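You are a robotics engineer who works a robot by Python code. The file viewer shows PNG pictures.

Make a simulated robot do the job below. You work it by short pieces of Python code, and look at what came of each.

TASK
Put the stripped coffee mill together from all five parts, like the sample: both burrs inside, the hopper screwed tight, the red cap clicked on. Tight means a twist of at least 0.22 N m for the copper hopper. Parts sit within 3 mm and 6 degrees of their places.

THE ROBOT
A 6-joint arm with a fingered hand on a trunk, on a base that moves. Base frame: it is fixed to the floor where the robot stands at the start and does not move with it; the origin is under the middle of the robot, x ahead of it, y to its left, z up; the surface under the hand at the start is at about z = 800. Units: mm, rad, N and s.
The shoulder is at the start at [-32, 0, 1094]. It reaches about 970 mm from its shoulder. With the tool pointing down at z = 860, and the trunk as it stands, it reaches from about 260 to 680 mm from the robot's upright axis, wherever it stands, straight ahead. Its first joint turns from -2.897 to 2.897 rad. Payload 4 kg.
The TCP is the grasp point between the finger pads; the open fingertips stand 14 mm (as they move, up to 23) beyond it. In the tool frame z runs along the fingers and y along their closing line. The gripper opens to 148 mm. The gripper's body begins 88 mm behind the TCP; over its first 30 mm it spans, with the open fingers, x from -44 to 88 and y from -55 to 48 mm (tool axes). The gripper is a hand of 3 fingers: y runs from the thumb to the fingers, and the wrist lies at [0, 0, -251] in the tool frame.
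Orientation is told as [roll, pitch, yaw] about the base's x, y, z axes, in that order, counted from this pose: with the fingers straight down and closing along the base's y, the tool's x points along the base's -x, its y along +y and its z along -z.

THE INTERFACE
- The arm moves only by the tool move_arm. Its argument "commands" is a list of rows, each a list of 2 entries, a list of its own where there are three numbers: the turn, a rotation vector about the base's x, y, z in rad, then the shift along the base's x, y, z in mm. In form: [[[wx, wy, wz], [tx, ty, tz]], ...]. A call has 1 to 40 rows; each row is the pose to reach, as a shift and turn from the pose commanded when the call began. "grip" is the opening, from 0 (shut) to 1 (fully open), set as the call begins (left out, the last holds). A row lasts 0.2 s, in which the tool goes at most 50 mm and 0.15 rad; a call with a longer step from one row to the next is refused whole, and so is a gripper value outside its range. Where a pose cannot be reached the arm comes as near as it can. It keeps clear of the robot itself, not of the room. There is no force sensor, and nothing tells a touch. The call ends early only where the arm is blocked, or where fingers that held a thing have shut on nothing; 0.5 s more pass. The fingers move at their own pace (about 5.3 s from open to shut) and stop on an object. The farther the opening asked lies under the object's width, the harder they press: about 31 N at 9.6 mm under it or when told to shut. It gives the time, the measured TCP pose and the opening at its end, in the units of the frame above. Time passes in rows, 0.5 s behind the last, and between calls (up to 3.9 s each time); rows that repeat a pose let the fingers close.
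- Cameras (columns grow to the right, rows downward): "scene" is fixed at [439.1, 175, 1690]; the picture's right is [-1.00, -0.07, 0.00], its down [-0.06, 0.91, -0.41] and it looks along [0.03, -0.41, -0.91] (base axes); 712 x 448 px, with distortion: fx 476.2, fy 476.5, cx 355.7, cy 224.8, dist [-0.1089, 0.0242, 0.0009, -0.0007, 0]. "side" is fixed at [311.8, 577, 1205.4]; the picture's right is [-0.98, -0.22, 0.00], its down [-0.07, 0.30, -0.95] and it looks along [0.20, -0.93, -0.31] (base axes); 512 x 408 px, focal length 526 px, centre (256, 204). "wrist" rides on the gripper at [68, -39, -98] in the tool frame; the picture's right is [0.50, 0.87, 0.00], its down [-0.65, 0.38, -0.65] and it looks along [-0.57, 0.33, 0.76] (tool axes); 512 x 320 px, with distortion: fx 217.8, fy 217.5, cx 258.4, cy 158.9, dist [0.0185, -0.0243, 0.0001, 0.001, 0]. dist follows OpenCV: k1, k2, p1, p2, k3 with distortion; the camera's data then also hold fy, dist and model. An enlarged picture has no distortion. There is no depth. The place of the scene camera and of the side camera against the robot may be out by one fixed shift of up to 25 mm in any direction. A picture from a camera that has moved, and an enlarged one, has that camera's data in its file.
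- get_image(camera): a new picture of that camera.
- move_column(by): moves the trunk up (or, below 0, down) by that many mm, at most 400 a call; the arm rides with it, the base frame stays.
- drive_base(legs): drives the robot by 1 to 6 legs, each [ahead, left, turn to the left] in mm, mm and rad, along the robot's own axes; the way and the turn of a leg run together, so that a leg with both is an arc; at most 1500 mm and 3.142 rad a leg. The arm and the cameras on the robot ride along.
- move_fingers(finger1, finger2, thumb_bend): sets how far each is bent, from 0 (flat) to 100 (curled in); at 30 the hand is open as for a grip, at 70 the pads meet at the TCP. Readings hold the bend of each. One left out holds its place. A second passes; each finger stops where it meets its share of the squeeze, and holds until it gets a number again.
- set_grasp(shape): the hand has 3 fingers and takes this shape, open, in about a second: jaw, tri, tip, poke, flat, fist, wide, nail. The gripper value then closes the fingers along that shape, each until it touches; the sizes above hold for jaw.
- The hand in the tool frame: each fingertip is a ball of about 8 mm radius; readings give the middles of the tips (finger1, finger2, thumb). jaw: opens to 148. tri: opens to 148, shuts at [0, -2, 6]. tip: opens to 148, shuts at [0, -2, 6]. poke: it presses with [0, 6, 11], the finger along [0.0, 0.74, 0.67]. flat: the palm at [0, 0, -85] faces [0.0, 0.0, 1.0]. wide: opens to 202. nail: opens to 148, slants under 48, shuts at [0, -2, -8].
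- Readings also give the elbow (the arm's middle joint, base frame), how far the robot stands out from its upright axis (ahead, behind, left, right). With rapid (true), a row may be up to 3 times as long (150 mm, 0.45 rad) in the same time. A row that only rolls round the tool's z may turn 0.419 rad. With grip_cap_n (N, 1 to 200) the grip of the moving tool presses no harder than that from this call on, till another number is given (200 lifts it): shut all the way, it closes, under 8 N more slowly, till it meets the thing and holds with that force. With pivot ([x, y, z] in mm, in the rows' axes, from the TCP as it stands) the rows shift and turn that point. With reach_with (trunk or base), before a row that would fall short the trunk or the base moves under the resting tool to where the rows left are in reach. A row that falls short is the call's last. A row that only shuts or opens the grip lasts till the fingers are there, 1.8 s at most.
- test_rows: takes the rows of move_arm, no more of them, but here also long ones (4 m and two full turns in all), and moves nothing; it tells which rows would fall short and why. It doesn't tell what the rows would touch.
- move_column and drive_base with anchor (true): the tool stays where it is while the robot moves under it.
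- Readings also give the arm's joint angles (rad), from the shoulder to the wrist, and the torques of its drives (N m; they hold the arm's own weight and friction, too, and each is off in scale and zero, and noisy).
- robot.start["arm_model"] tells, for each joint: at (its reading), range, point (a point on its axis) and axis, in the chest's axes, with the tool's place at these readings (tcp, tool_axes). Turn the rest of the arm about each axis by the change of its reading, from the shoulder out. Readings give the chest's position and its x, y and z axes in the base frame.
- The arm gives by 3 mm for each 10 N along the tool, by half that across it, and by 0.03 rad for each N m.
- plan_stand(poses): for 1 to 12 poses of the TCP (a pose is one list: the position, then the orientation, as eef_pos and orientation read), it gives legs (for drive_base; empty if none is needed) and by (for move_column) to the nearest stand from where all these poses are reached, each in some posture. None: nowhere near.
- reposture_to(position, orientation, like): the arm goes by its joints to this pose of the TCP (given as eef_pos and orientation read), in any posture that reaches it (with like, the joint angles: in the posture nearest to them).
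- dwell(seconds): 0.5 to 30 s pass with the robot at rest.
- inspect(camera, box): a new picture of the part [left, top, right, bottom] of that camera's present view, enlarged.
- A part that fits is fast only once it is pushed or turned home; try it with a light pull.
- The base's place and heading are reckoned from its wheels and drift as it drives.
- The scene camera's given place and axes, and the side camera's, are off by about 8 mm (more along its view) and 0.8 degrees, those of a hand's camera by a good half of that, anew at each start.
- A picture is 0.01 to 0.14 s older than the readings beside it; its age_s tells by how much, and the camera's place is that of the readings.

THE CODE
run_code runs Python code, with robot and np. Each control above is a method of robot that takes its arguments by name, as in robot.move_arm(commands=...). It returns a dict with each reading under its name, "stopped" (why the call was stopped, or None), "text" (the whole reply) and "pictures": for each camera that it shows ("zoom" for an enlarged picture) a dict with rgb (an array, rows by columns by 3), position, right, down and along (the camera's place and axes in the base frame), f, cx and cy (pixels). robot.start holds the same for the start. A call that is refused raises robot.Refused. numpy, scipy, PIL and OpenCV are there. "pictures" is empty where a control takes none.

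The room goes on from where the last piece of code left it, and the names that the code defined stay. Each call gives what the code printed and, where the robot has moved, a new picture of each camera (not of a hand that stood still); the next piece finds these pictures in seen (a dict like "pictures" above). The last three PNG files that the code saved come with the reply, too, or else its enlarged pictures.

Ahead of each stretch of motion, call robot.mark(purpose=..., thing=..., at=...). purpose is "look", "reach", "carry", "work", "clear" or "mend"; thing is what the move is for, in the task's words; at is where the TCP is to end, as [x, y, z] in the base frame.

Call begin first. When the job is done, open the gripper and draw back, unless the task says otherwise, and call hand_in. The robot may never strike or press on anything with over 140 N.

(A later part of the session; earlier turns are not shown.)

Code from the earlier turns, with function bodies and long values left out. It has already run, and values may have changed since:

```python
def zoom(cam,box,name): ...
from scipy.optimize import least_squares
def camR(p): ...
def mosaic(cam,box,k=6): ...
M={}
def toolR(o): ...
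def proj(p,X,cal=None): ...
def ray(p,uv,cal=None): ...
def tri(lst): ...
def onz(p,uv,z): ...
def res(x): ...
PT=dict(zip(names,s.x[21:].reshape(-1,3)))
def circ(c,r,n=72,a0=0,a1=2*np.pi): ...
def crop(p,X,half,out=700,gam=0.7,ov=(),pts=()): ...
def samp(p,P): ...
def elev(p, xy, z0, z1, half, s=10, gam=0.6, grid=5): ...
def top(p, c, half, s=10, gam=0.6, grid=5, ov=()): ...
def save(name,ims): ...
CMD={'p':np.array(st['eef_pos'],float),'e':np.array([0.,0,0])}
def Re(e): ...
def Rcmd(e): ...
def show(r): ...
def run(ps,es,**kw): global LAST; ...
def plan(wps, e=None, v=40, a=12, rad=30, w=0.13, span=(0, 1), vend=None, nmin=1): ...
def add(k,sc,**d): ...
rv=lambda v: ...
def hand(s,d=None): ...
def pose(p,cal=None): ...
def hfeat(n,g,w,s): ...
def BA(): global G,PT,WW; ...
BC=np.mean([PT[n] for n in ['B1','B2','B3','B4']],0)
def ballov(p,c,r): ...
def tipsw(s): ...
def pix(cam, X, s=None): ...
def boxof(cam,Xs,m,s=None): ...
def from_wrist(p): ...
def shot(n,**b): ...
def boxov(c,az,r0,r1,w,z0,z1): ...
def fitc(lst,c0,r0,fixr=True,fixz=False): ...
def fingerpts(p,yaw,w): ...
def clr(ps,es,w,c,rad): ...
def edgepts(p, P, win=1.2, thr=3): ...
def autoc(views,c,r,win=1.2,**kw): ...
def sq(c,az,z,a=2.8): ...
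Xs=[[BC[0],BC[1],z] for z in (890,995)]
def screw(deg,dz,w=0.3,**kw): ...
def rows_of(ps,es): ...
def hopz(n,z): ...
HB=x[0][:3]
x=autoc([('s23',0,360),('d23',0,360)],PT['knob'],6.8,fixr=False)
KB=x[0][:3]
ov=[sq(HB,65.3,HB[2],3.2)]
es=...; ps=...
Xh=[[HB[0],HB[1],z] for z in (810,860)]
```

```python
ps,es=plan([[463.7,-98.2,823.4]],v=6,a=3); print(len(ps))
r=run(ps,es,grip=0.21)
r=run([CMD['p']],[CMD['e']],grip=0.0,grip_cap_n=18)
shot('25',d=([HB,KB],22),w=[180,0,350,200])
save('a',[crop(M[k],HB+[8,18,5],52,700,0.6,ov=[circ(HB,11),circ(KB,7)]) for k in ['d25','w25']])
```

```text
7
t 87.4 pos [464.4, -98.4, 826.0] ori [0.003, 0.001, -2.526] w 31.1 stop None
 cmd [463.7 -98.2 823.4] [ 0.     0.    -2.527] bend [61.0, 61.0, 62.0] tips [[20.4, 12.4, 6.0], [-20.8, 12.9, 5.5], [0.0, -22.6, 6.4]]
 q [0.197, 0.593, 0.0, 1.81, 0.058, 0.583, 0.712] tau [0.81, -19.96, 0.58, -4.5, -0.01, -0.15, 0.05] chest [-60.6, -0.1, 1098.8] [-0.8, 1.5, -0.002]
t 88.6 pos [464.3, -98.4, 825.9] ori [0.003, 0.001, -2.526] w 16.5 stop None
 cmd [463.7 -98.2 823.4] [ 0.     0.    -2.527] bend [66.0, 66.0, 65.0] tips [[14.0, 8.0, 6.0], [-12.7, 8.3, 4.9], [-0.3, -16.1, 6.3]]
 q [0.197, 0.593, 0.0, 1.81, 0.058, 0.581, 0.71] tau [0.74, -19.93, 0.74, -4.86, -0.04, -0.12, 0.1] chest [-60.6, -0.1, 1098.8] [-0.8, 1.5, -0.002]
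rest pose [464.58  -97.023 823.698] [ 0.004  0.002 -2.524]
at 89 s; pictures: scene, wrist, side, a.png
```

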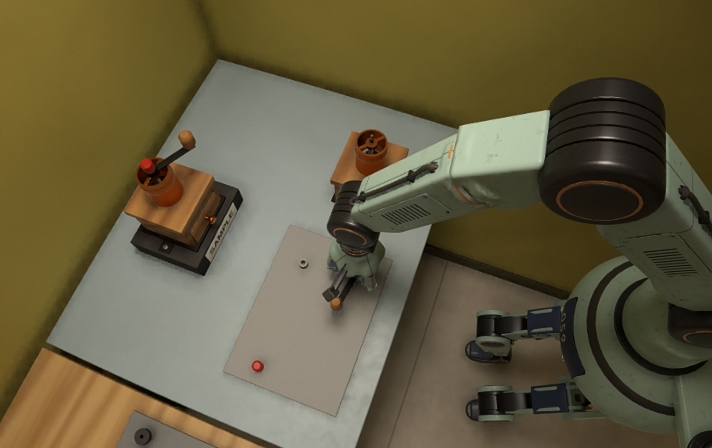

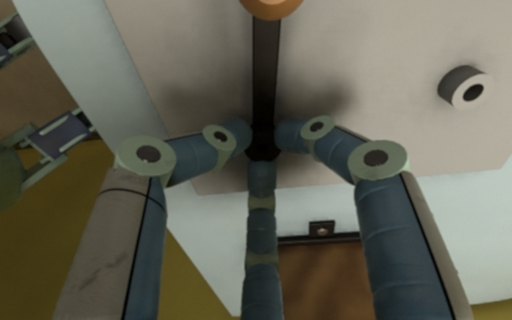

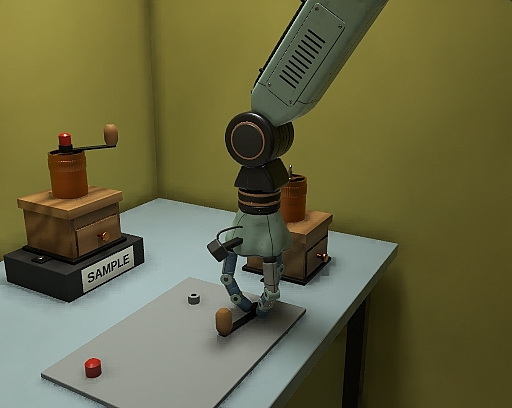

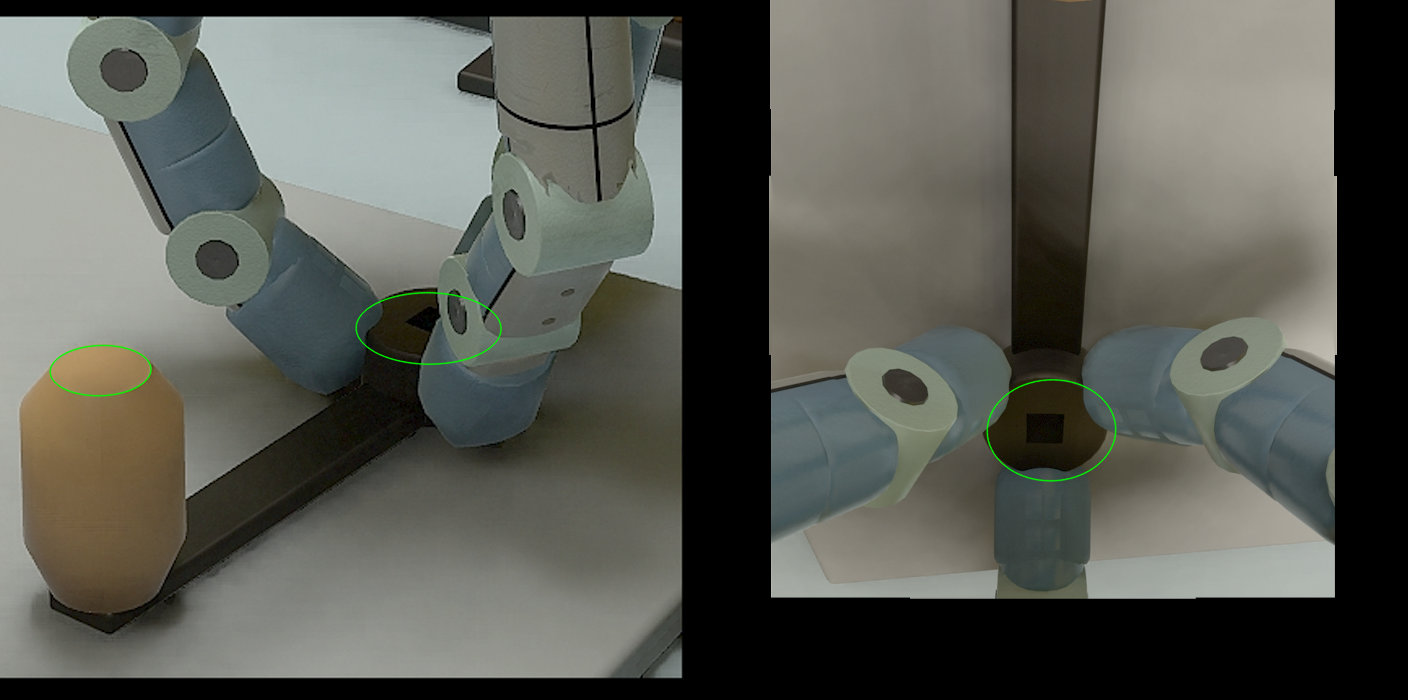

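```python
robot.mark(purpose='carry',thing='crank',at=[450.8,-292,983])
ps,es=plan([[463.7,-98.2,1036],[450.2,-292.0,1036],[450.2,-292.0,1010]],e=[0,0,np.radians(16)],v=26,a=4,rad=[110,22],span=(0.03,0.95),w=0.142)
print(len(ps)); r=run(ps,es)
KN=BC+[75.5*np.cos(np.radians(225.5)),75.5*np.sin(np.radians(225.5)),140]
Xc=[[BC[0],BC[1],965],[BC[0]+15,BC[1],1015],KN]
shot('26',s=(Xc,12),d=(Xc,12),w=[200,0,330,200])
save('a',[elev(M[k],BC,960,1020,22,11,0.45) for k in ['s26','d26','w26']])
save('b',[crop(M[k],BC+[-22,-25,115],52,600,0.6) for k in ['s26','d26']])
```

```text
28
t 94.5 pos [451.2, -292.6, 1010.4] ori [-0.006, 0.001, 0.277] w 16.9 stop None
 cmd [ 450.2 -292.  1010. ] [0.    0.    0.279] bend [66.0, 67.0, 65.0] tips [[14.5, 6.5, 6.6], [-13.2, 6.4, 4.2], [-0.3, -16.1, 6.3]]
 q [0.574, 0.452, 0.0, 1.457, 0.093, 1.098, -2.457] tau [1.61, -20.26, 0.65, -6.73, -0.1, -0.14, 0.13] chest [-60.5, -0.1, 1098.8] [-0.8, 1.5, -0.002]
rest pose [ 451.093 -292.982 1010.348] [-0.003  0.002  0.277]
at 95 s; pictures: scene, wrist, side, a.png, b.png
```

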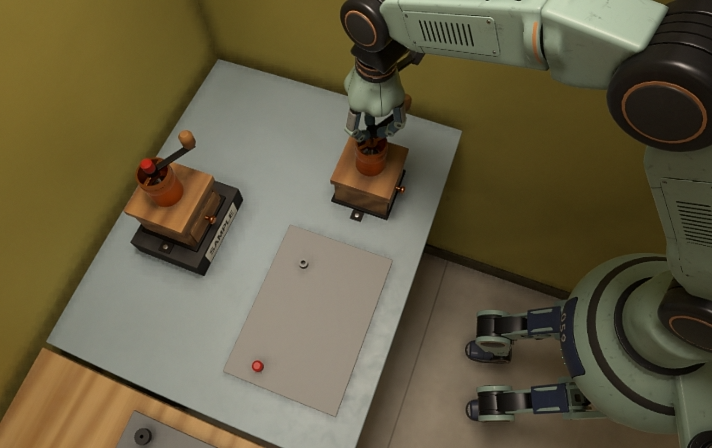

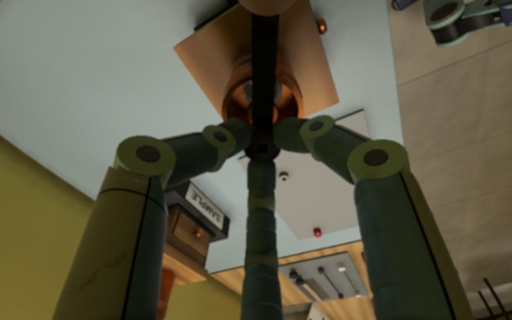

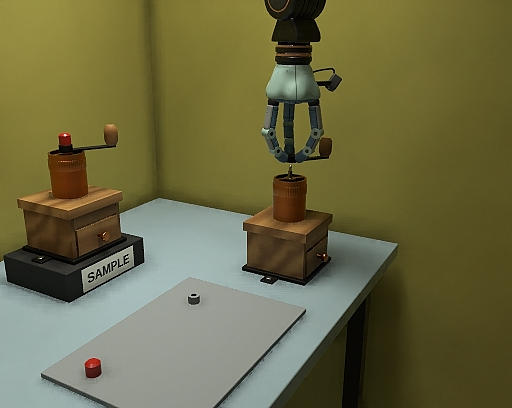

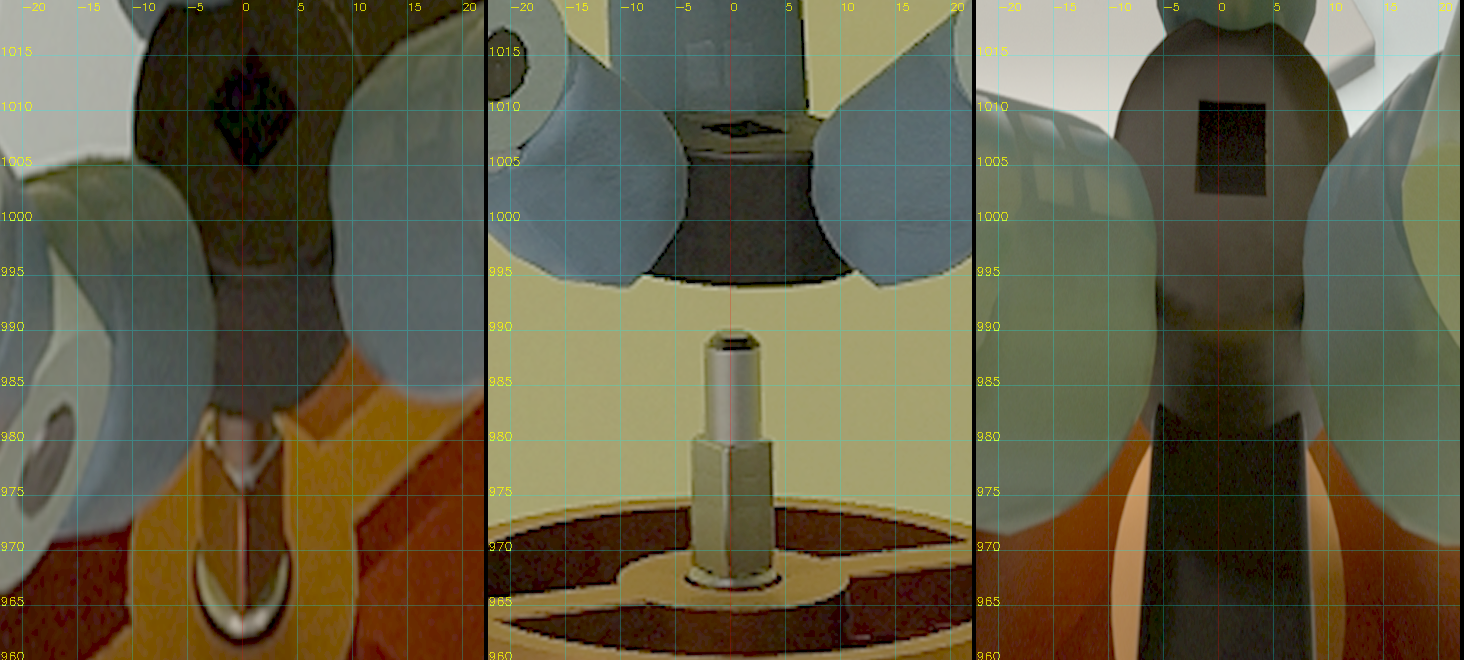

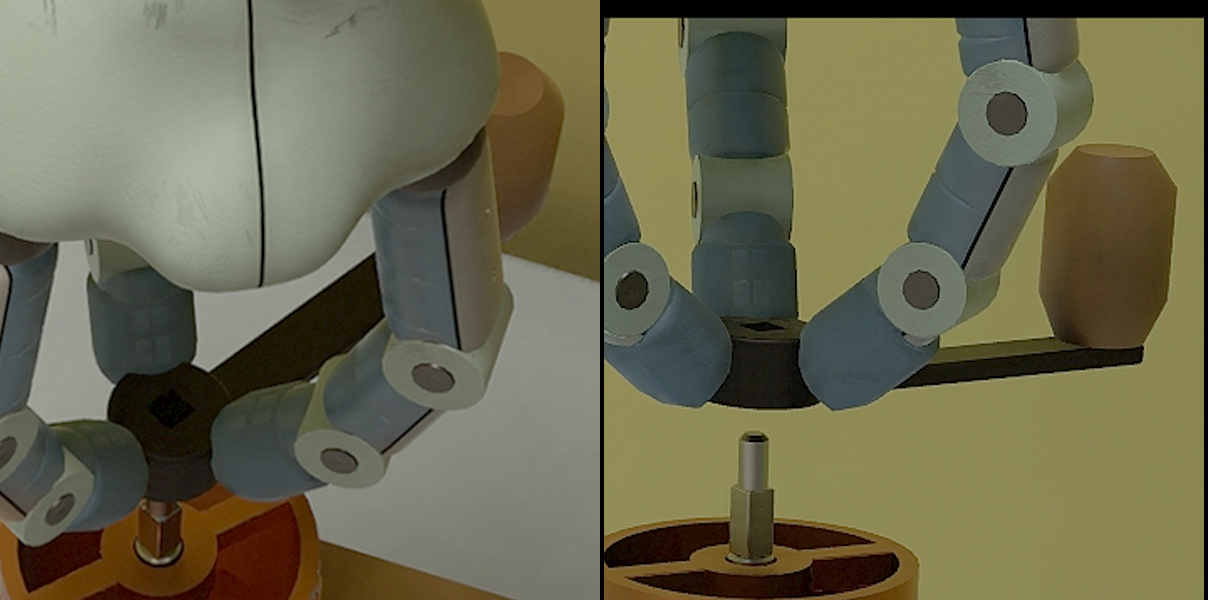

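```python
def uncrop(p,X,half,out,uv):
    R,C=pose(p); d=(R@(np.array(X)-C))[2]; h=half*p['f']/d; return proj(p,X)+(np.array(uv)+0.5-out/2)*(2*h/out)
def unelev(p,xy,u,z):
    R,C=pose(p); d=np.array([xy[0]-C[0],xy[1]-C[1],0]); d/=np.linalg.norm(d); return proj(p,np.array([xy[0],xy[1],z])+u*np.array([d[1],-d[0],0]))
h=tri([(M['s26'],unelev(M['s26'],BC,1.0,1010.0)),(M['d26'],unelev(M['d26'],BC,1.25,1008.4))]); print('hole',h)
k=tri([(M['s26'],uncrop(M['s26'],BC+[-22,-25,115],52,600,(509,84))),(M['d26'],uncrop(M['d26'],BC+[-22,-25,115],52,600,(511,151)))]); print('knob',k)
x=autoc([('s26',80,270),('d26',200,360)],k,6.98); print(x); k=x[0][:3]
d=k-h; print('az',np.degrees(np.arctan2(d[1],d[0]))%360,'len',np.linalg.norm(d),np.hypot(75.5,25.9),'pitch',np.degrees(np.arctan2(d[2],np.hypot(*d[:2]))-np.arctan2(25.9,75.5)))
print('hub top',autoc([('s26',-60,20),('s26',200,260),('d26',85,130)],h-[0,0,.3],10.85))
print('hub bottom',autoc([('s26',85,135),('d26',55,155)],h-[0,0,11.7],10.85))
TIP=tri([(M['s24'],unelev(M['s24'],BC,0.1,990.1)),(M['d24b'],unelev(M['d24b'],BC,0.2,989.7))]); print('tip',TIP)
save('a',[top(M['s26'],h,14,18,0.35,ov=[sq(h,45.5,h[2],3.0),circ(h,10.85)]),top(M['s26'],[TIP[0],TIP[1],979.8],14,18,0.6,ov=[sq(TIP,45.5,979.8)]),top(M['w22'],[TIP[0],TIP[1],979.8],14,18,0.6,ov=[sq(TIP,45.5,979.8)])])
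```

```text
hole [ 449.835 -293.289 1008.136]
knob [ 395.878 -347.809 1030.671]
(array([ 396.656, -348.03 , 1030.594,    6.98 ]), np.float64(0.11), [23, 25])
az 225.82919667323836 len 79.55501902914823 79.81892006285227 pitch -2.5367046596905407
hub top (array([ 450.151, -292.448, 1007.775,   10.85 ]), np.float64(0.14), [21, 25, 22])
hub bottom (array([ 449.9  , -293.143,  996.142,   10.85 ]), np.float64(0.11), [25, 25])
tip [ 450.736 -292.289  989.62 ]
at 95 s; pictures: a.png
```

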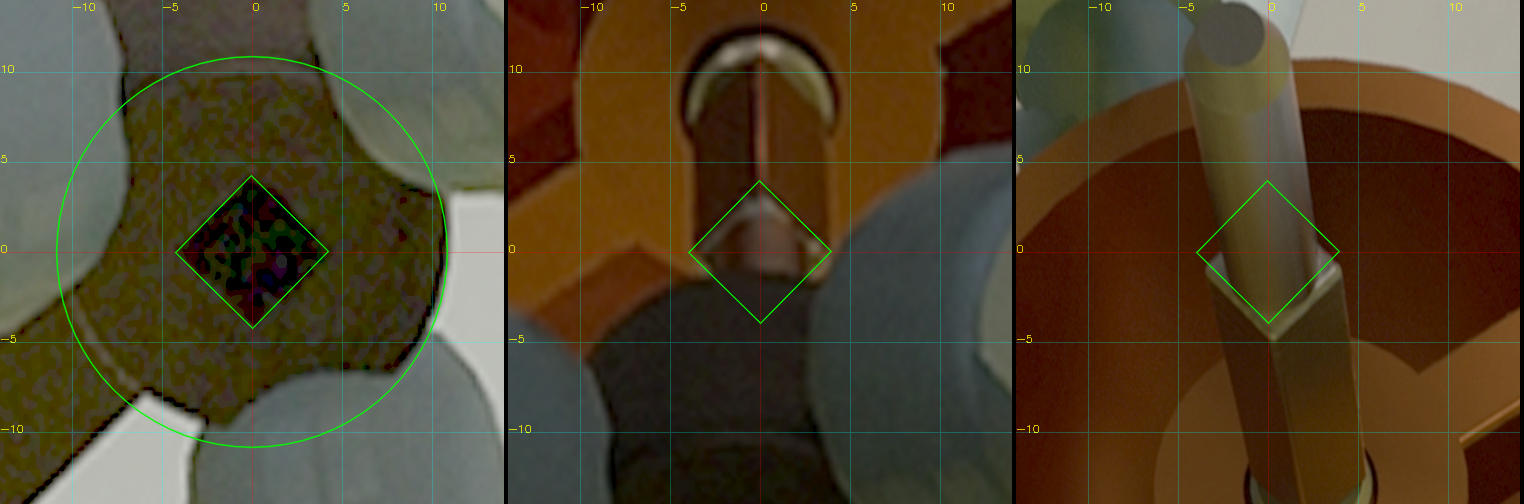

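```python
E1=np.array([-0.0313,0.0303,np.radians(16.1)]); P1=np.array([451.2,-290.9,0.])
ps=[CMD['p']+[0.5,0.55,-1]]+[P1+[0,0,z] for z in (1007,1004.5,1001.5,998,995,992.5,990.5,989)]
es=[(CMD['e']+E1)/2]+[E1]*8
r=run(np.array(ps),np.array(es))
KN[2]=1012; Xc=[[BC[0],BC[1],965],[BC[0]+15,BC[1],1005],KN]
shot('27',s=(Xc,12),d=(Xc,12),w=[220,110,305,190])
save('a',[elev(M[k],BC,955,1005,22,11,0.45) for k in ['s27','d27','w27']])
```

```text
t 96.6 pos [451.6, -291.6, 989.4] ori [-0.02, 0.035, 0.284] w 16.9 stop None
 cmd [ 451.2 -290.9  989. ] [-0.031  0.03   0.281] bend [66.0, 67.0, 65.0] tips [[14.5, 6.5, 6.6], [-13.2, 6.4, 4.2], [-0.3, -16.1, 6.3]]
 q [0.552, 0.478, 0.0, 1.473, 0.049, 1.065, -2.426] tau [1.78, -20.29, 0.74, -6.69, -0.12, -0.11, 0.09] chest [-60.5, -0.1, 1098.8] [-0.8, 1.5, -0.002]
rest pose [ 452.828 -291.836  989.272] [-0.02   0.034  0.284]
at 97 s; pictures: scene, wrist, side, a.png
```

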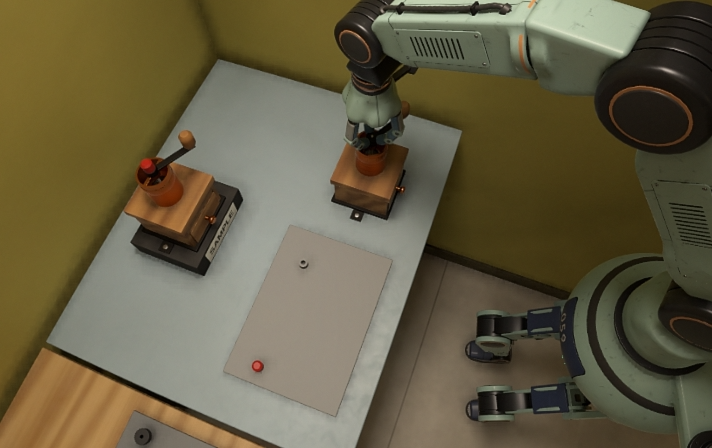

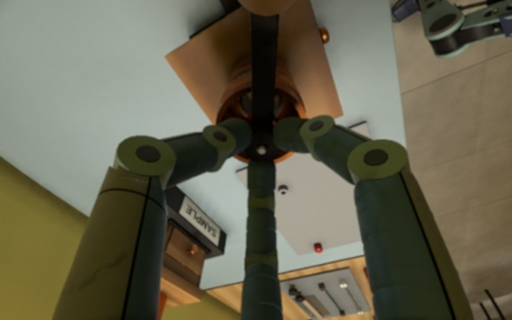

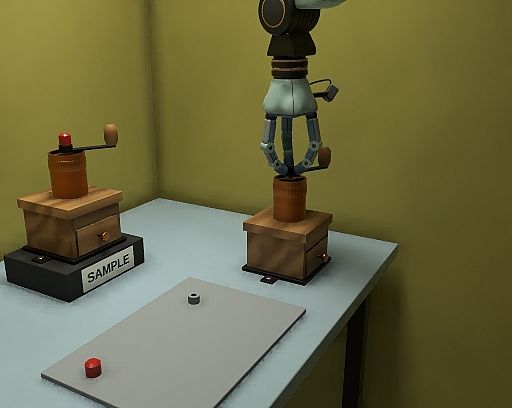

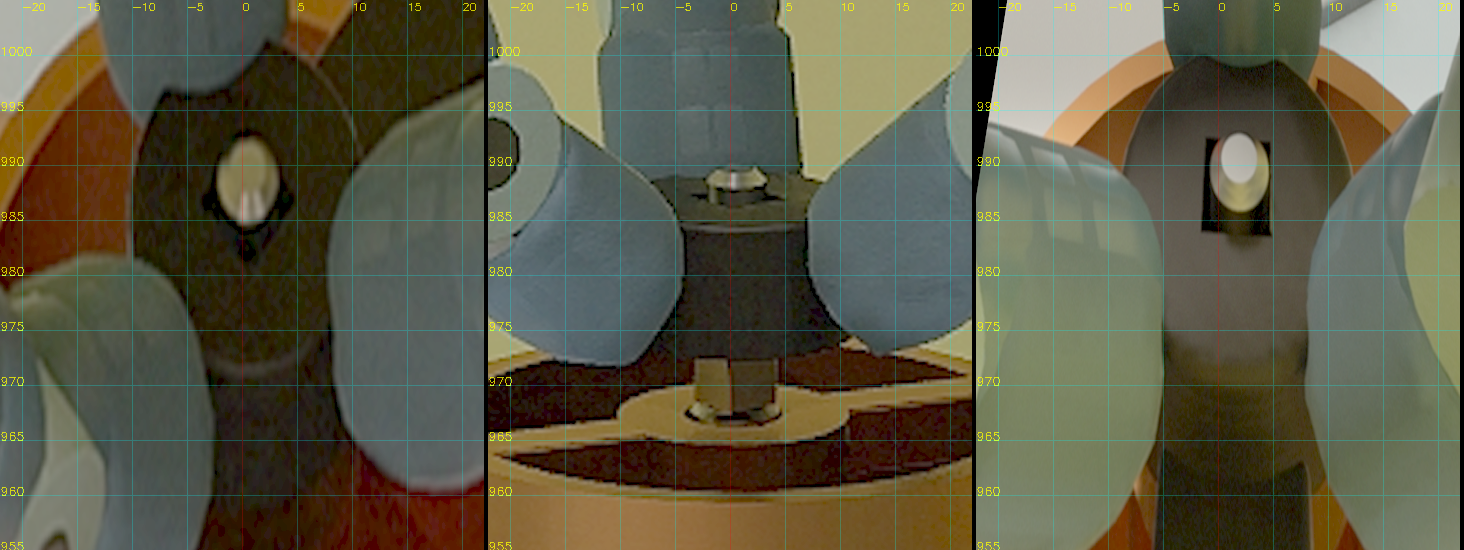

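```python
ps,es=plan([[451.35,-291.1,980.3]],v=3.5,a=2.5)
r=run(ps,es)
shot('28',s=(Xc,12),d=(Xc,12))
CP=PT['cap']; shot('29',s=([CP],10),d=([CP-[0,0,8]],10))
print('cap',autoc([('s29',0,360),('d29',200,360)],CP,5.7,fixr=False),autoc([('s29',-60,130),('d29',50,190)],CP-[0,0,3],9.5,fixr=False),autoc([('d29',40,200),('s29',110,200)],CP-[0,0,18],9.5))
save('a',[elev(M[k],BC,955,1005,22,10,0.45) for k in ['s28','d28']]+[elev(M['d29'],CP,795,840,18,10),top(M['s29'],CP,18,10)])
```

```text
t 97.7 pos [452.0, -290.0, 983.7] ori [-0.02, 0.035, 0.284] w 16.7 stop None
 cmd [ 451.35 -291.1   980.3 ] [-0.031  0.03   0.281] bend [66.0, 66.0, 65.0] tips [[14.5, 6.5, 6.6], [-13.2, 6.4, 4.2], [-0.3, -16.1, 6.3]]
 q [0.55, 0.489, 0.0, 1.48, 0.051, 1.047, -2.426] tau [1.48, -18.62, 0.66, -5.73, -0.1, -0.11, 0.1] chest [-60.7, -0.0, 1098.8] [-0.8, 1.5, -0.002]
rest pose [ 450.916 -291.82   981.721] [-0.02   0.035  0.283]
rest pose [ 450.916 -291.82   981.721] [-0.02   0.035  0.283]
cap (array([627.445,  90.077, 827.105,   6.016]), np.float64(0.09), [25, 23]) (array([627.464,  90.057, 824.025,   9.422]), np.float64(0.08), [25, 24]) (array([627.495,  90.035, 809.193,   9.5  ]), np.float64(0.1), [25, 25])
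at 98 s; pictures: scene, wrist, side, a.png
```

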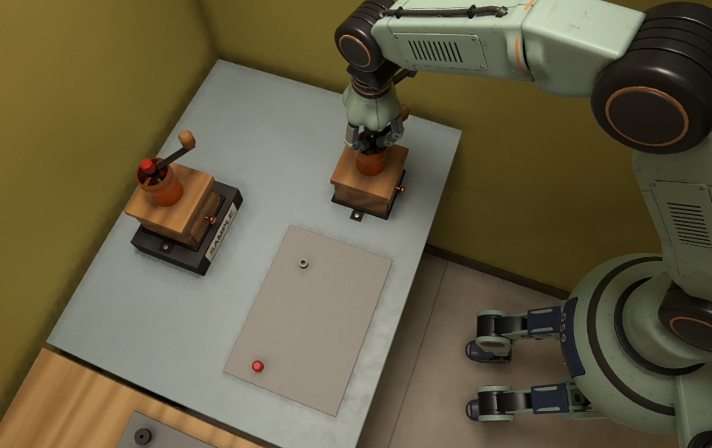

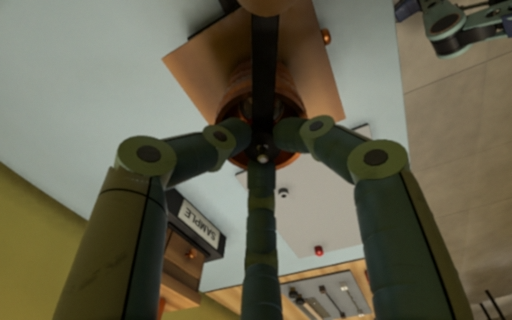

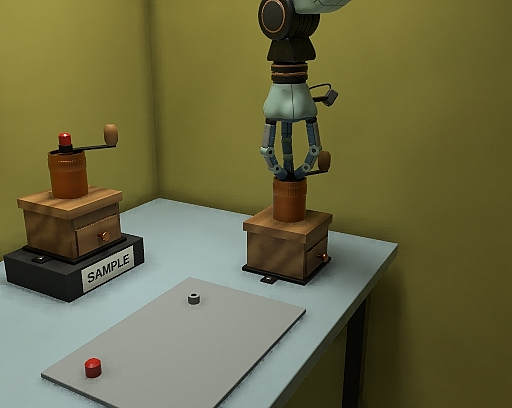

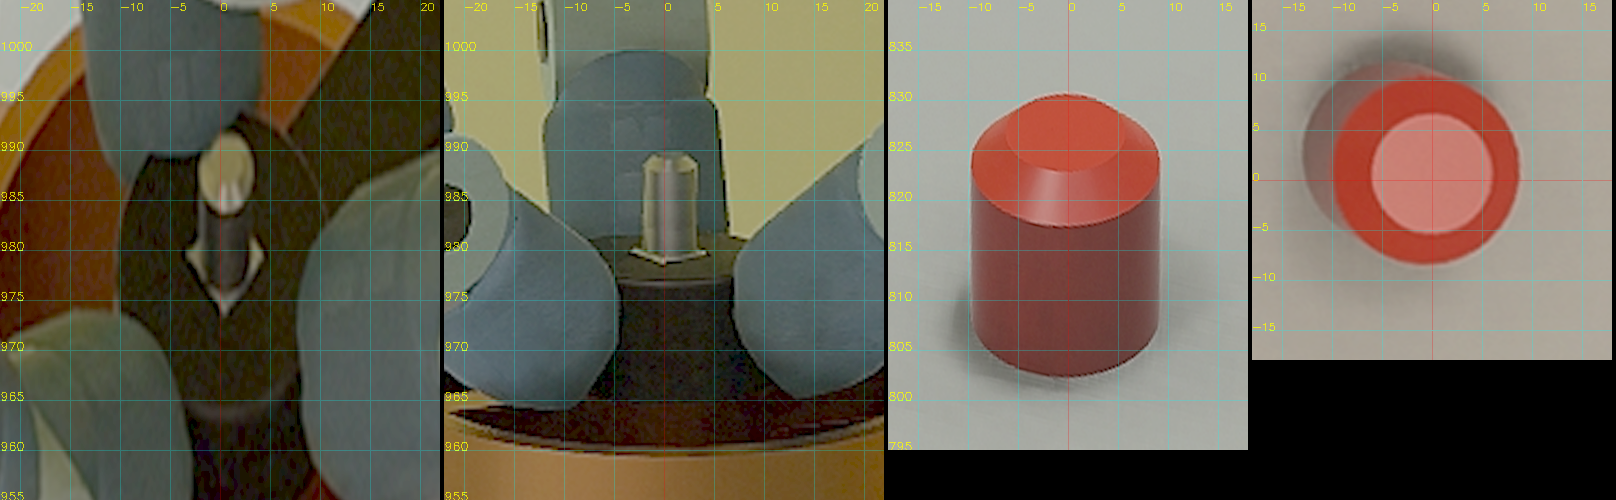

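```python
CP=np.array([627.47,90.05,827.1])
print(robot.test_rows(commands=rows_of([[627.5,90,900],[627.5,90,824]],[np.array([0,0,0.28])]*2))['text'])
robot.mark(purpose='clear',thing='crank',at=[451.4,-291.1,1030])
r=run([CMD['p']+[0,0,1],CMD['p']+[0,0,2]],[CMD['e']]*2,grip=0.185)
robot.mark(purpose='reach',thing='red cap',at=[627.5,90,824.5])
ps,es=plan([[451.35,-291.1,1040],[627.0,90.0,935],[627.0,90.0,850]],e=[0,0,np.radians(14)],v=34,a=5,rad=[28,65],span=(0.12,0.8))
print(len(ps),clr(ps,es,30,[BC[0],BC[1],990],3).round(0)[:8]); r=run(ps,es,grip=0.22)
Xh=[[CP[0],CP[1],z] for z in (810,860)]
shot('30',s=(Xc,16),d=(Xh,34),w=[200,80,330,190])
M['d30b']=mosaic('side',boxof('side',Xc,12))
save('a',[crop(M[k],CP+[0,0,8],40,520,0.6,ov=[circ(CP,6)]+[ballov(M[k],c,8) for c in tipsw('30')]) for k in ['d30','w30']])
save('b',[elev(M[k],BC,955,1000,16,12) for k in ['s30','d30b']])
```

```text
every row is in reach
fingertips at the last pose, as now bent (base frame): [[612.0, 93.0, 819.0], [638.0, 100.0, 820.0], [632.0, 75.0, 819.0]]
t 98.6 pos [451.5, -290.4, 983.2] ori [-0.02, 0.035, 0.284] w 25.1 stop None
 cmd [ 451.35 -291.1   982.3 ] [-0.031  0.03   0.281] bend [63.0, 64.0, 63.0] tips [[18.1, 10.6, 6.3], [-17.7, 9.6, 4.7], [0.1, -20.7, 5.9]]
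 q [0.55, 0.485, 0.0, 1.48, 0.049, 1.051, -2.424] tau [1.65, -20.13, 0.67, -6.93, -0.13, -0.07, 0.11] chest [-60.6, -0.1, 1098.8] [-0.8, 1.5, -0.002]
23 [10. 10. 12. 22. 31. 34. 52. 76.]
t 103.7 pos [626.8, 90.2, 850.1] ori [0.0, 0.003, 0.246] w 31.7 stop None
 cmd [627.  90. 850.] [0.    0.    0.244] bend [61.0, 62.0, 61.0] tips [[21.0, 12.4, 6.4], [-20.8, 12.3, 6.3], [0.2, -23.1, 5.4]]
 q [-0.138, 0.913, 0.0, 1.025, -0.024, 1.049, -1.669] tau [-0.13, -26.15, 0.65, -7.0, -0.09, 0.04, 0.06] chest [-60.6, -0.1, 1098.8] [-0.8, 1.5, -0.002]
rest pose [626.09   89.219 848.307] [0.001 0.003 0.249]
at 104 s; pictures: scene, wrist, side, a.png, b.png
```

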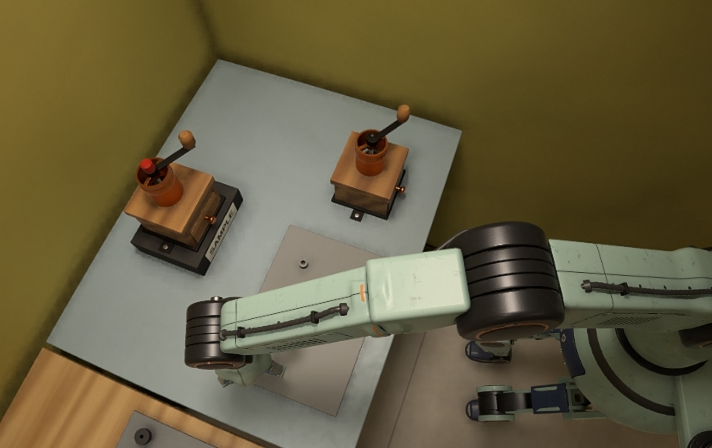

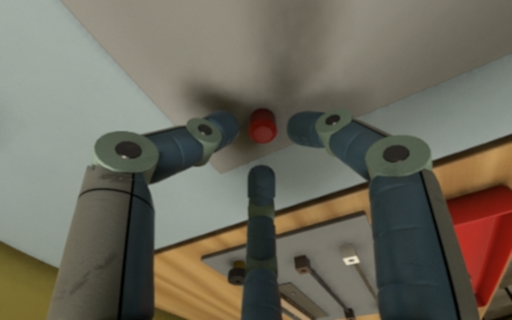

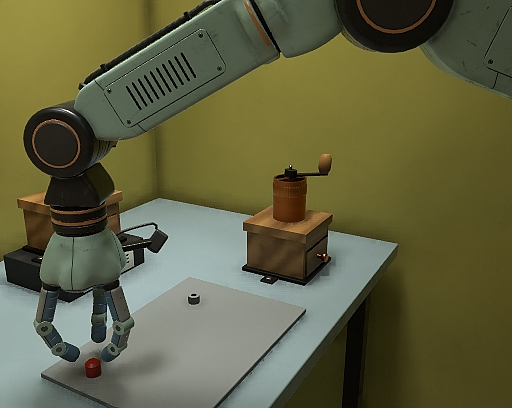

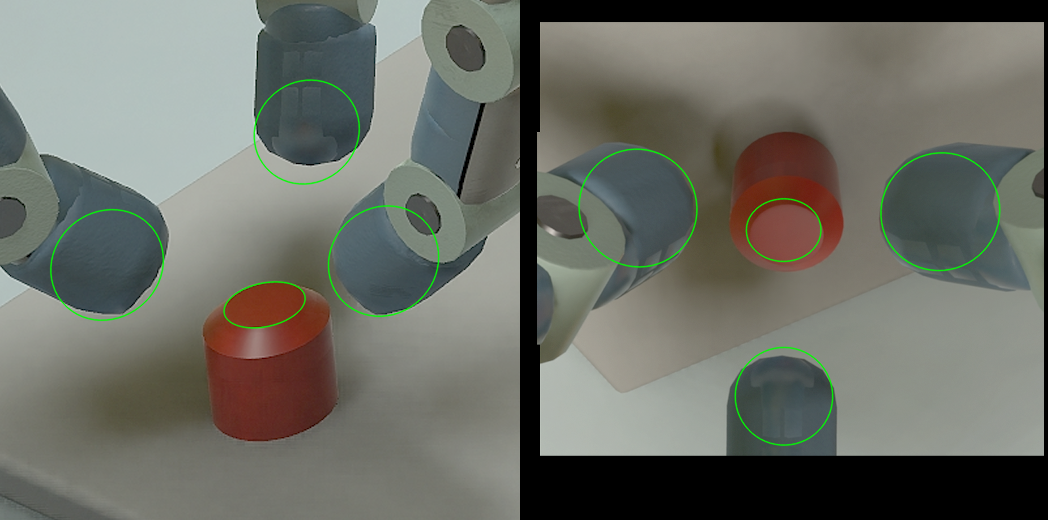

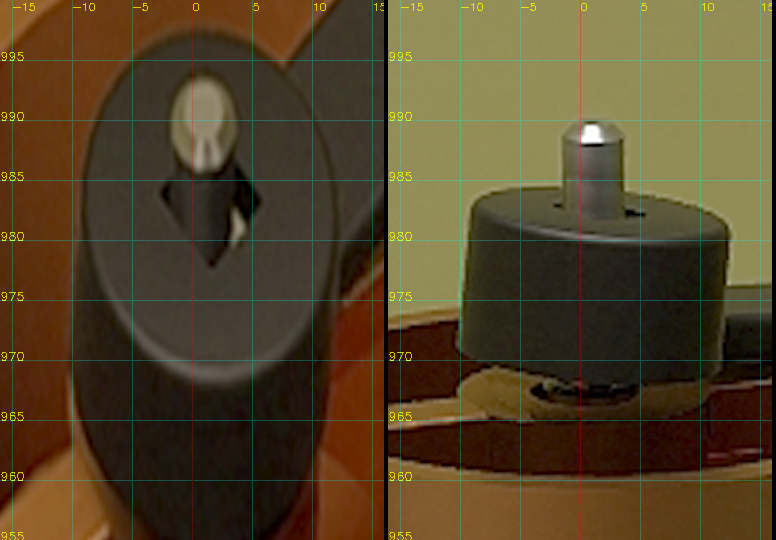

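```python
TIP=tri([(M['s30'],unelev(M['s30'],BC,1.0,990.9)),(M['d30b'],unelev(M['d30b'],BC,1.05,989.7))]); print('tip',TIP)
ps,es=plan([[627.8,90.5,824.0]],v=10,a=5)
r=run(ps,es,grip=0.19)
r=run([CMD['p']],[CMD['e']],grip=0.0,grip_cap_n=28)
assert 10<r['width']<21
robot.mark(purpose='carry',thing='red cap',at=[450,-292.8,1008])
ps,es=plan([[627.8,90.5,965],[449.6,-292.4,1048],[449.6,-292.4,1009]],v=32,a=4,rad=[100,30])
print(len(ps),ps[-8:]); r=run(ps,es)
Xc=[[BC[0],BC[1],965],[BC[0]+15,BC[1],1015],KN]
shot('31',s=(Xc,12),d=(Xc,12),w=[215,90,310,190])
save('a',[elev(M[k],BC,960,1020,22,11,0.55) for k in ['s31','d31','w31']])
```

```text
tip [ 449.904 -292.908  989.509]
t 105.0 pos [628.2, 88.3, 824.9] ori [0.0, 0.003, 0.246] w 28.5 stop None
 cmd [627.8  90.5 824. ] [0.    0.    0.244] bend [63.0, 62.0, 62.0] tips [[19.0, 11.9, 5.1], [-19.1, 10.5, 5.7], [0.1, -22.3, 5.7]]
 q [-0.136, 0.955, 0.0, 1.014, -0.026, 1.019, -1.67] tau [-0.44, -26.16, 0.81, -6.66, -0.05, -0.13, 0.08] chest [-60.6, -0.1, 1098.8] [-0.8, 1.5, -0.002]
t 106.3 pos [628.9, 90.5, 825.3] ori [0.0, 0.003, 0.246] w 16.9 stop None
 cmd [627.8  90.5 824. ] [0.    0.    0.244] bend [68.0, 68.0, 65.0] tips [[11.6, 7.3, 3.9], [-11.9, 5.6, 4.7], [0.0, -13.4, 5.4]]
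 q [-0.136, 0.955, 0.0, 1.014, -0.026, 1.018, -1.67] tau [-0.37, -25.71, 0.7, -6.67, -0.06, -0.08, 0.09] chest [-60.6, -0.1, 1098.8] [-0.8, 1.5, -0.002]
26 [[ 478.91  -229.42  1034.348]
 [ 468.381 -252.046 1039.253]
 [ 459.447 -271.241 1043.046]
 [ 452.475 -286.222 1038.564]
 [ 449.909 -291.737 1026.565]
 [ 449.6   -292.4   1016.826]
 [ 449.6   -292.4   1010.957]
 [ 449.6   -292.4   1009.   ]]
t 111.9 pos [449.9, -294.0, 1009.5] ori [0.0, 0.003, 0.246] w 17.6 stop None
 cmd [ 449.6 -292.4 1009. ] [0.    0.    0.244] bend [68.0, 68.0, 65.0] tips [[11.6, 7.3, 3.9], [-11.9, 5.6, 4.7], [0.0, -13.5, 4.4]]
 q [0.578, 0.454, 0.0, 1.457, 0.094, 1.101, -2.433] tau [1.55, -20.07, 0.68, -6.68, -0.06, -0.13, 0.1] chest [-60.5, -0.1, 1098.8] [-0.8, 1.5, -0.002]
rest pose [ 450.86  -294.002 1008.536] [0.001 0.003 0.246]
at 112 s; pictures: scene, wrist, side, a.png
```

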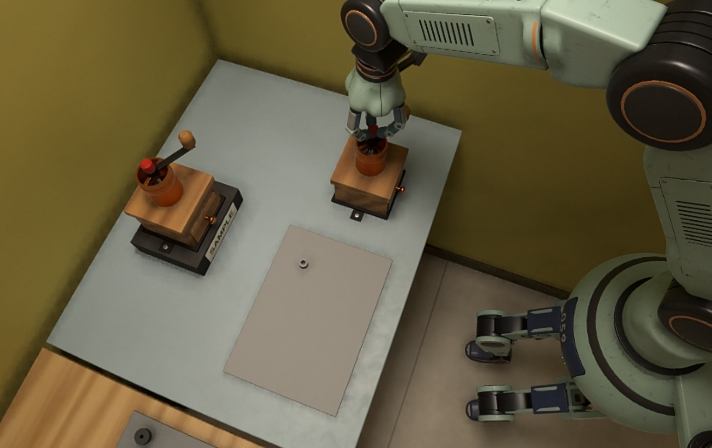

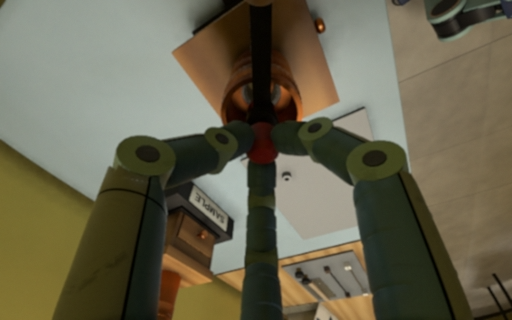

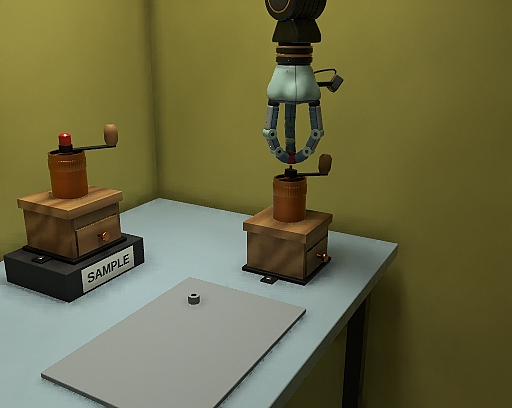

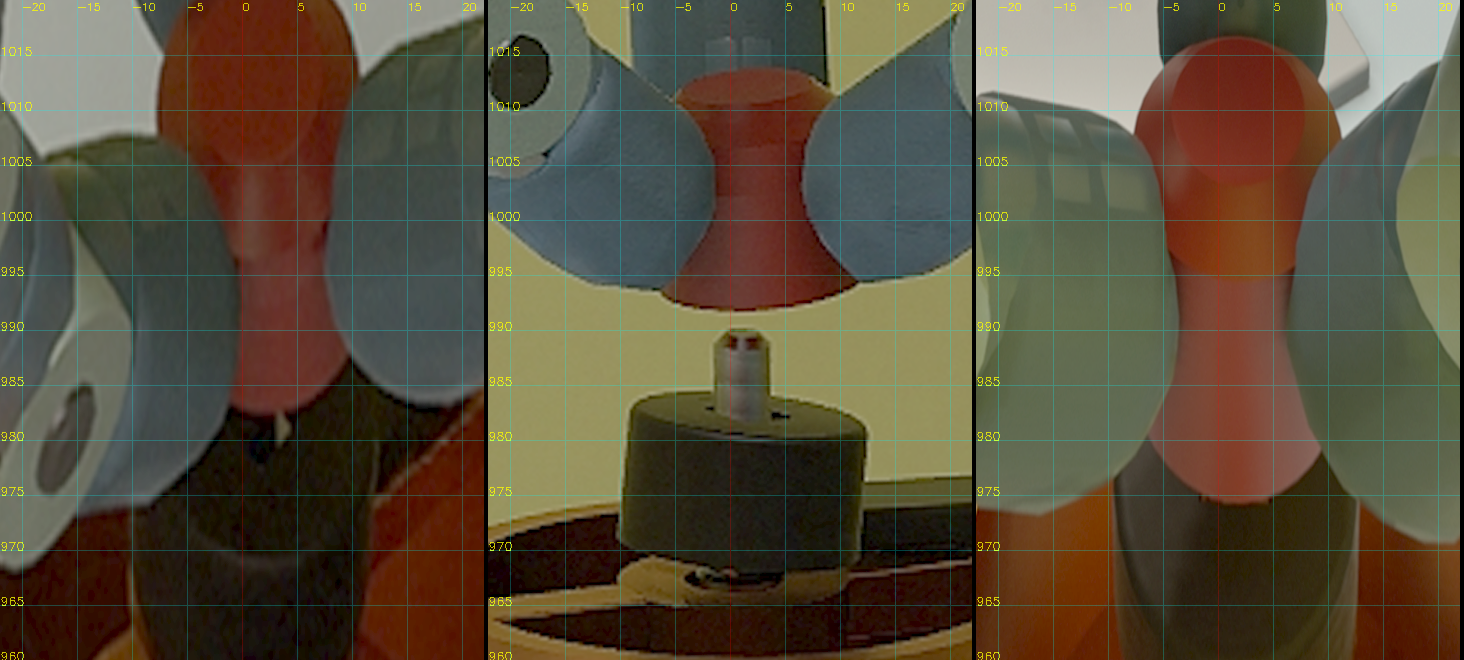

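```python
def tcirc(x,h,r,a0=0,a1=360,n=24):
    return circ([0,0,h],r,n,np.radians(a0),np.radians(a1))@rv([x[3],x[4],0]).T+x[:3]
def fitcap(n,x0,arcs,wins=(1.2,0.8,0.5)):
    x=np.r_[x0,0,0,0]
    for w in wins:
        D=[(k,h,r,edgepts(M[k+n],tcirc(x,h,r,a0,a1)+(x[5:] if k=='w' else 0),w,thr=1.2)) for k,h,r,a0,a1 in arcs]
        def res(x):
            out=list(x[5:]/30)
            for k,h,r,pts in D:
                p=M[k+n]; q=proj(p,tcirc(x,h,r,n=720)+(x[5:] if k=='w' else 0)); sc=np.linalg.norm(pose(p)[1]-x0[:3])/p['f']
                for uv in pts:
                    i=np.argmin(np.linalg.norm(q[:-1]-uv,axis=1)); t=q[i+1]-q[i]; t/=np.linalg.norm(t); d=uv-q[i]; out.append((t[0]*d[1]-t[1]*d[0])*sc)
            return np.array(out)
        s=least_squares(res,x,loss='soft_l1',f_scale=0.15,x_scale=[1,1,1,.1,.1,1,1,1]); x=s.x
    print(x,np.sqrt(np.mean(s.fun**2)),[len(d[3]) for d in D]); return x
ARC=[('s',0,9.45,75,140),('s',18,6,0,360),('s',15,9.42,215,235),('s',15,9.42,320,370),('d',0,9.45,30,170),('d',18,6,0,360),('w',0,9.45,175,275),('w',18,6,0,360),('w',15,9.42,195,255)]
xc=fitcap('31',np.array([448.7,-293.2,994.5,0.035,0.06]),ARC)
cov=lambda x,k:[tcirc(x,h,r,n=60)+(x[5:] if k=='w' else 0) for h,r in [(0,9.45),(15,9.42),(18,6)]]
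save('a',[crop(M[k+'31'],xc[:3]+[0,0,8],18,450,0.5,ov=cov(xc,k)) for k in 'sdw'])
```

```text
[ 448.28  -293.815  994.1     -0.056    0.067    1.56    -1.602    0.505] 0.087962100037028 [25, 16, 25, 25, 25, 22, 23, 25, 25]
at 112 s; pictures: a.png
```

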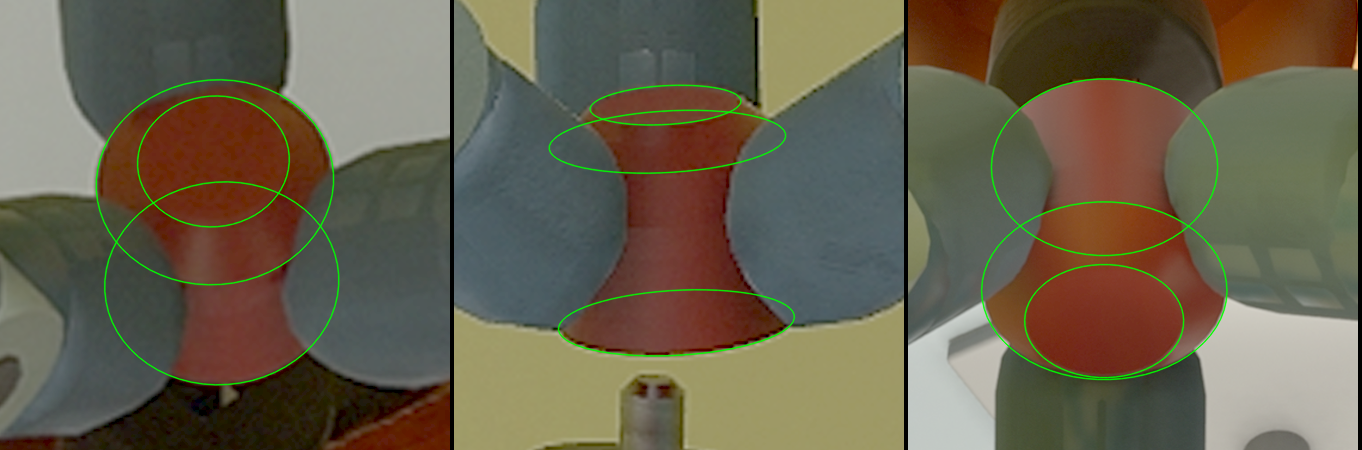

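```python
ps,es=plan([[450.27,-292.28,1006.8]],e=[0.056,-0.067,np.radians(14)],v=3,a=3,w=0.035); print(len(ps))
r=run(ps,es)
shot('32',s=(Xc[:2],12),d=(Xc[:2],12),w=[220,115,305,168])
xc2=fitcap('32',np.array([449.95,-292.85,991.8,0,0]),[a for a in ARC if a[0]!='w'])
save('a',[elev(M[k],BC,960,1020,22,10,0.55) for k in ['s32','d32']]+[crop(M[k+'32'],xc2[:3]+[0,0,8],18,400,0.5,ov=cov(xc2,k)) for k in 'sd'])
```

```text
3
t 113.0 pos [450.7, -292.1, 1009.2] ori [0.039, -0.083, 0.246] w 17.9 stop None
 cmd [ 450.27 -292.28 1006.8 ] [ 0.056 -0.067  0.244] bend [68.0, 68.0, 65.0] tips [[11.6, 7.3, 3.9], [-11.9, 5.6, 4.7], [0.0, -13.5, 4.4]]
 q [0.614, 0.442, 0.0, 1.492, 0.204, 1.063, -2.524] tau [1.32, -20.0, 0.65, -7.02, -0.04, -0.02, 0.13] chest [-60.6, -0.2, 1098.8] [-0.8, 1.5, -0.002]
rest pose [ 451.155 -291.985 1008.178] [ 0.038 -0.081  0.245]
[ 450.543 -291.796  991.845   -0.001   -0.004   -0.       0.      -0.   ] 0.06525617270887873 [25, 18, 25, 25, 24, 22]
at 113 s; pictures: scene, wrist, side, a.png
```

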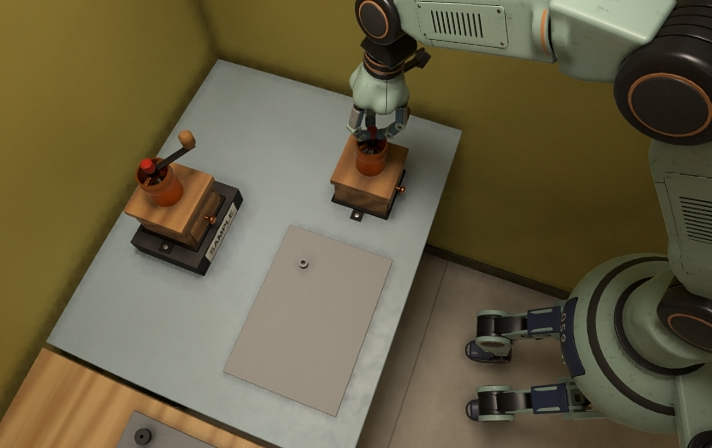

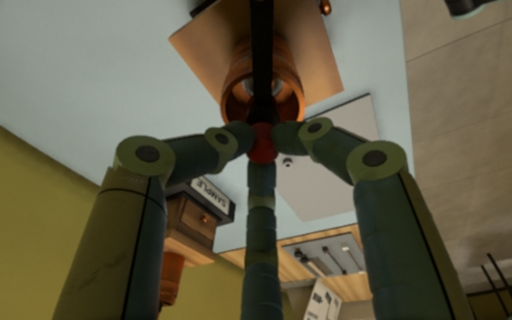

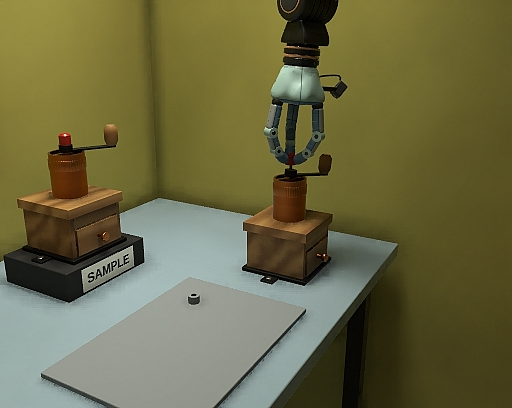

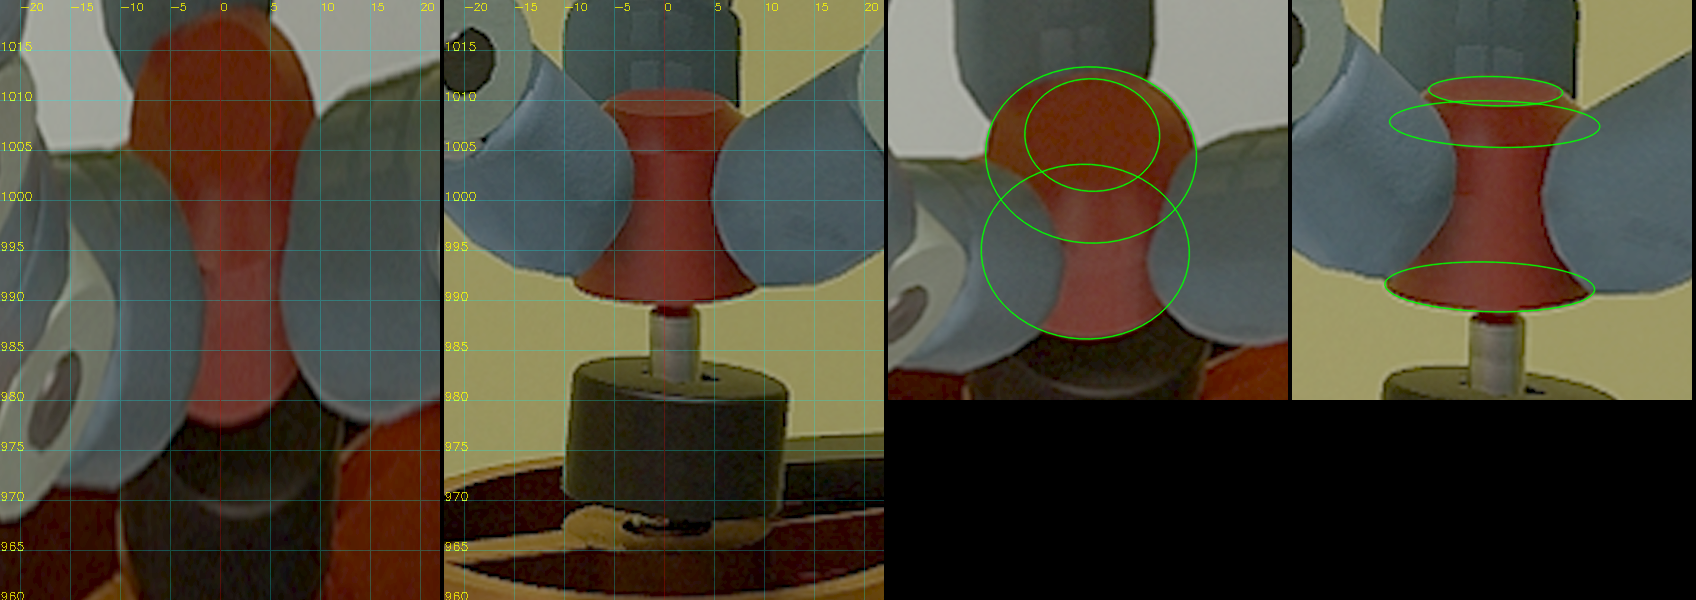

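```python
robot.mark(purpose='work',thing='red cap',at=[450.4,-292.5,994.5])
ps=np.array([[449.8,-293.05,1006],[449.7,-293.2,1004.3],[449.7,-293.2,1002],[449.75,-293.15,999.5],[449.9,-293,997],[450.1,-292.8,994.5],[450.2,-292.7,992.3],[450.2,-292.7,990.6],[450.2,-292.7,989.7]])
r=run(ps,[CMD['e']]*len(ps))
Xc=[[BC[0],BC[1],965],[BC[0]+15,BC[1],1005],KN]
shot('33',s=(Xc,12),d=(Xc,12),w=[220,115,305,168])
save('a',[elev(M[k],BC,955,1010,22,10,0.55) for k in ['s33','d33']]+[crop(M['d33'],BC+[-22,-25,90],52,550,0.6)])
```

```text
t 114.9 pos [449.6, -292.9, 995.2] ori [0.034, -0.084, 0.246] w 17.8 stop None
 cmd [ 450.2 -292.7  989.7] [ 0.056 -0.067  0.244] bend [68.0, 68.0, 65.0] tips [[11.6, 7.3, 3.9], [-12.0, 7.4, 4.7], [0.0, -13.5, 4.4]]
 q [0.614, 0.456, 0.0, 1.51, 0.208, 1.028, -2.531] tau [1.24, -14.29, 0.67, -3.1, -0.22, -0.08, 0.08] chest [-61.1, 0.2, 1098.8] [-0.8, 1.5, -0.002]
rest pose [ 451.749 -292.065  995.767] [ 0.036 -0.086  0.247]
at 115 s; pictures: scene, wrist, side, a.png
```

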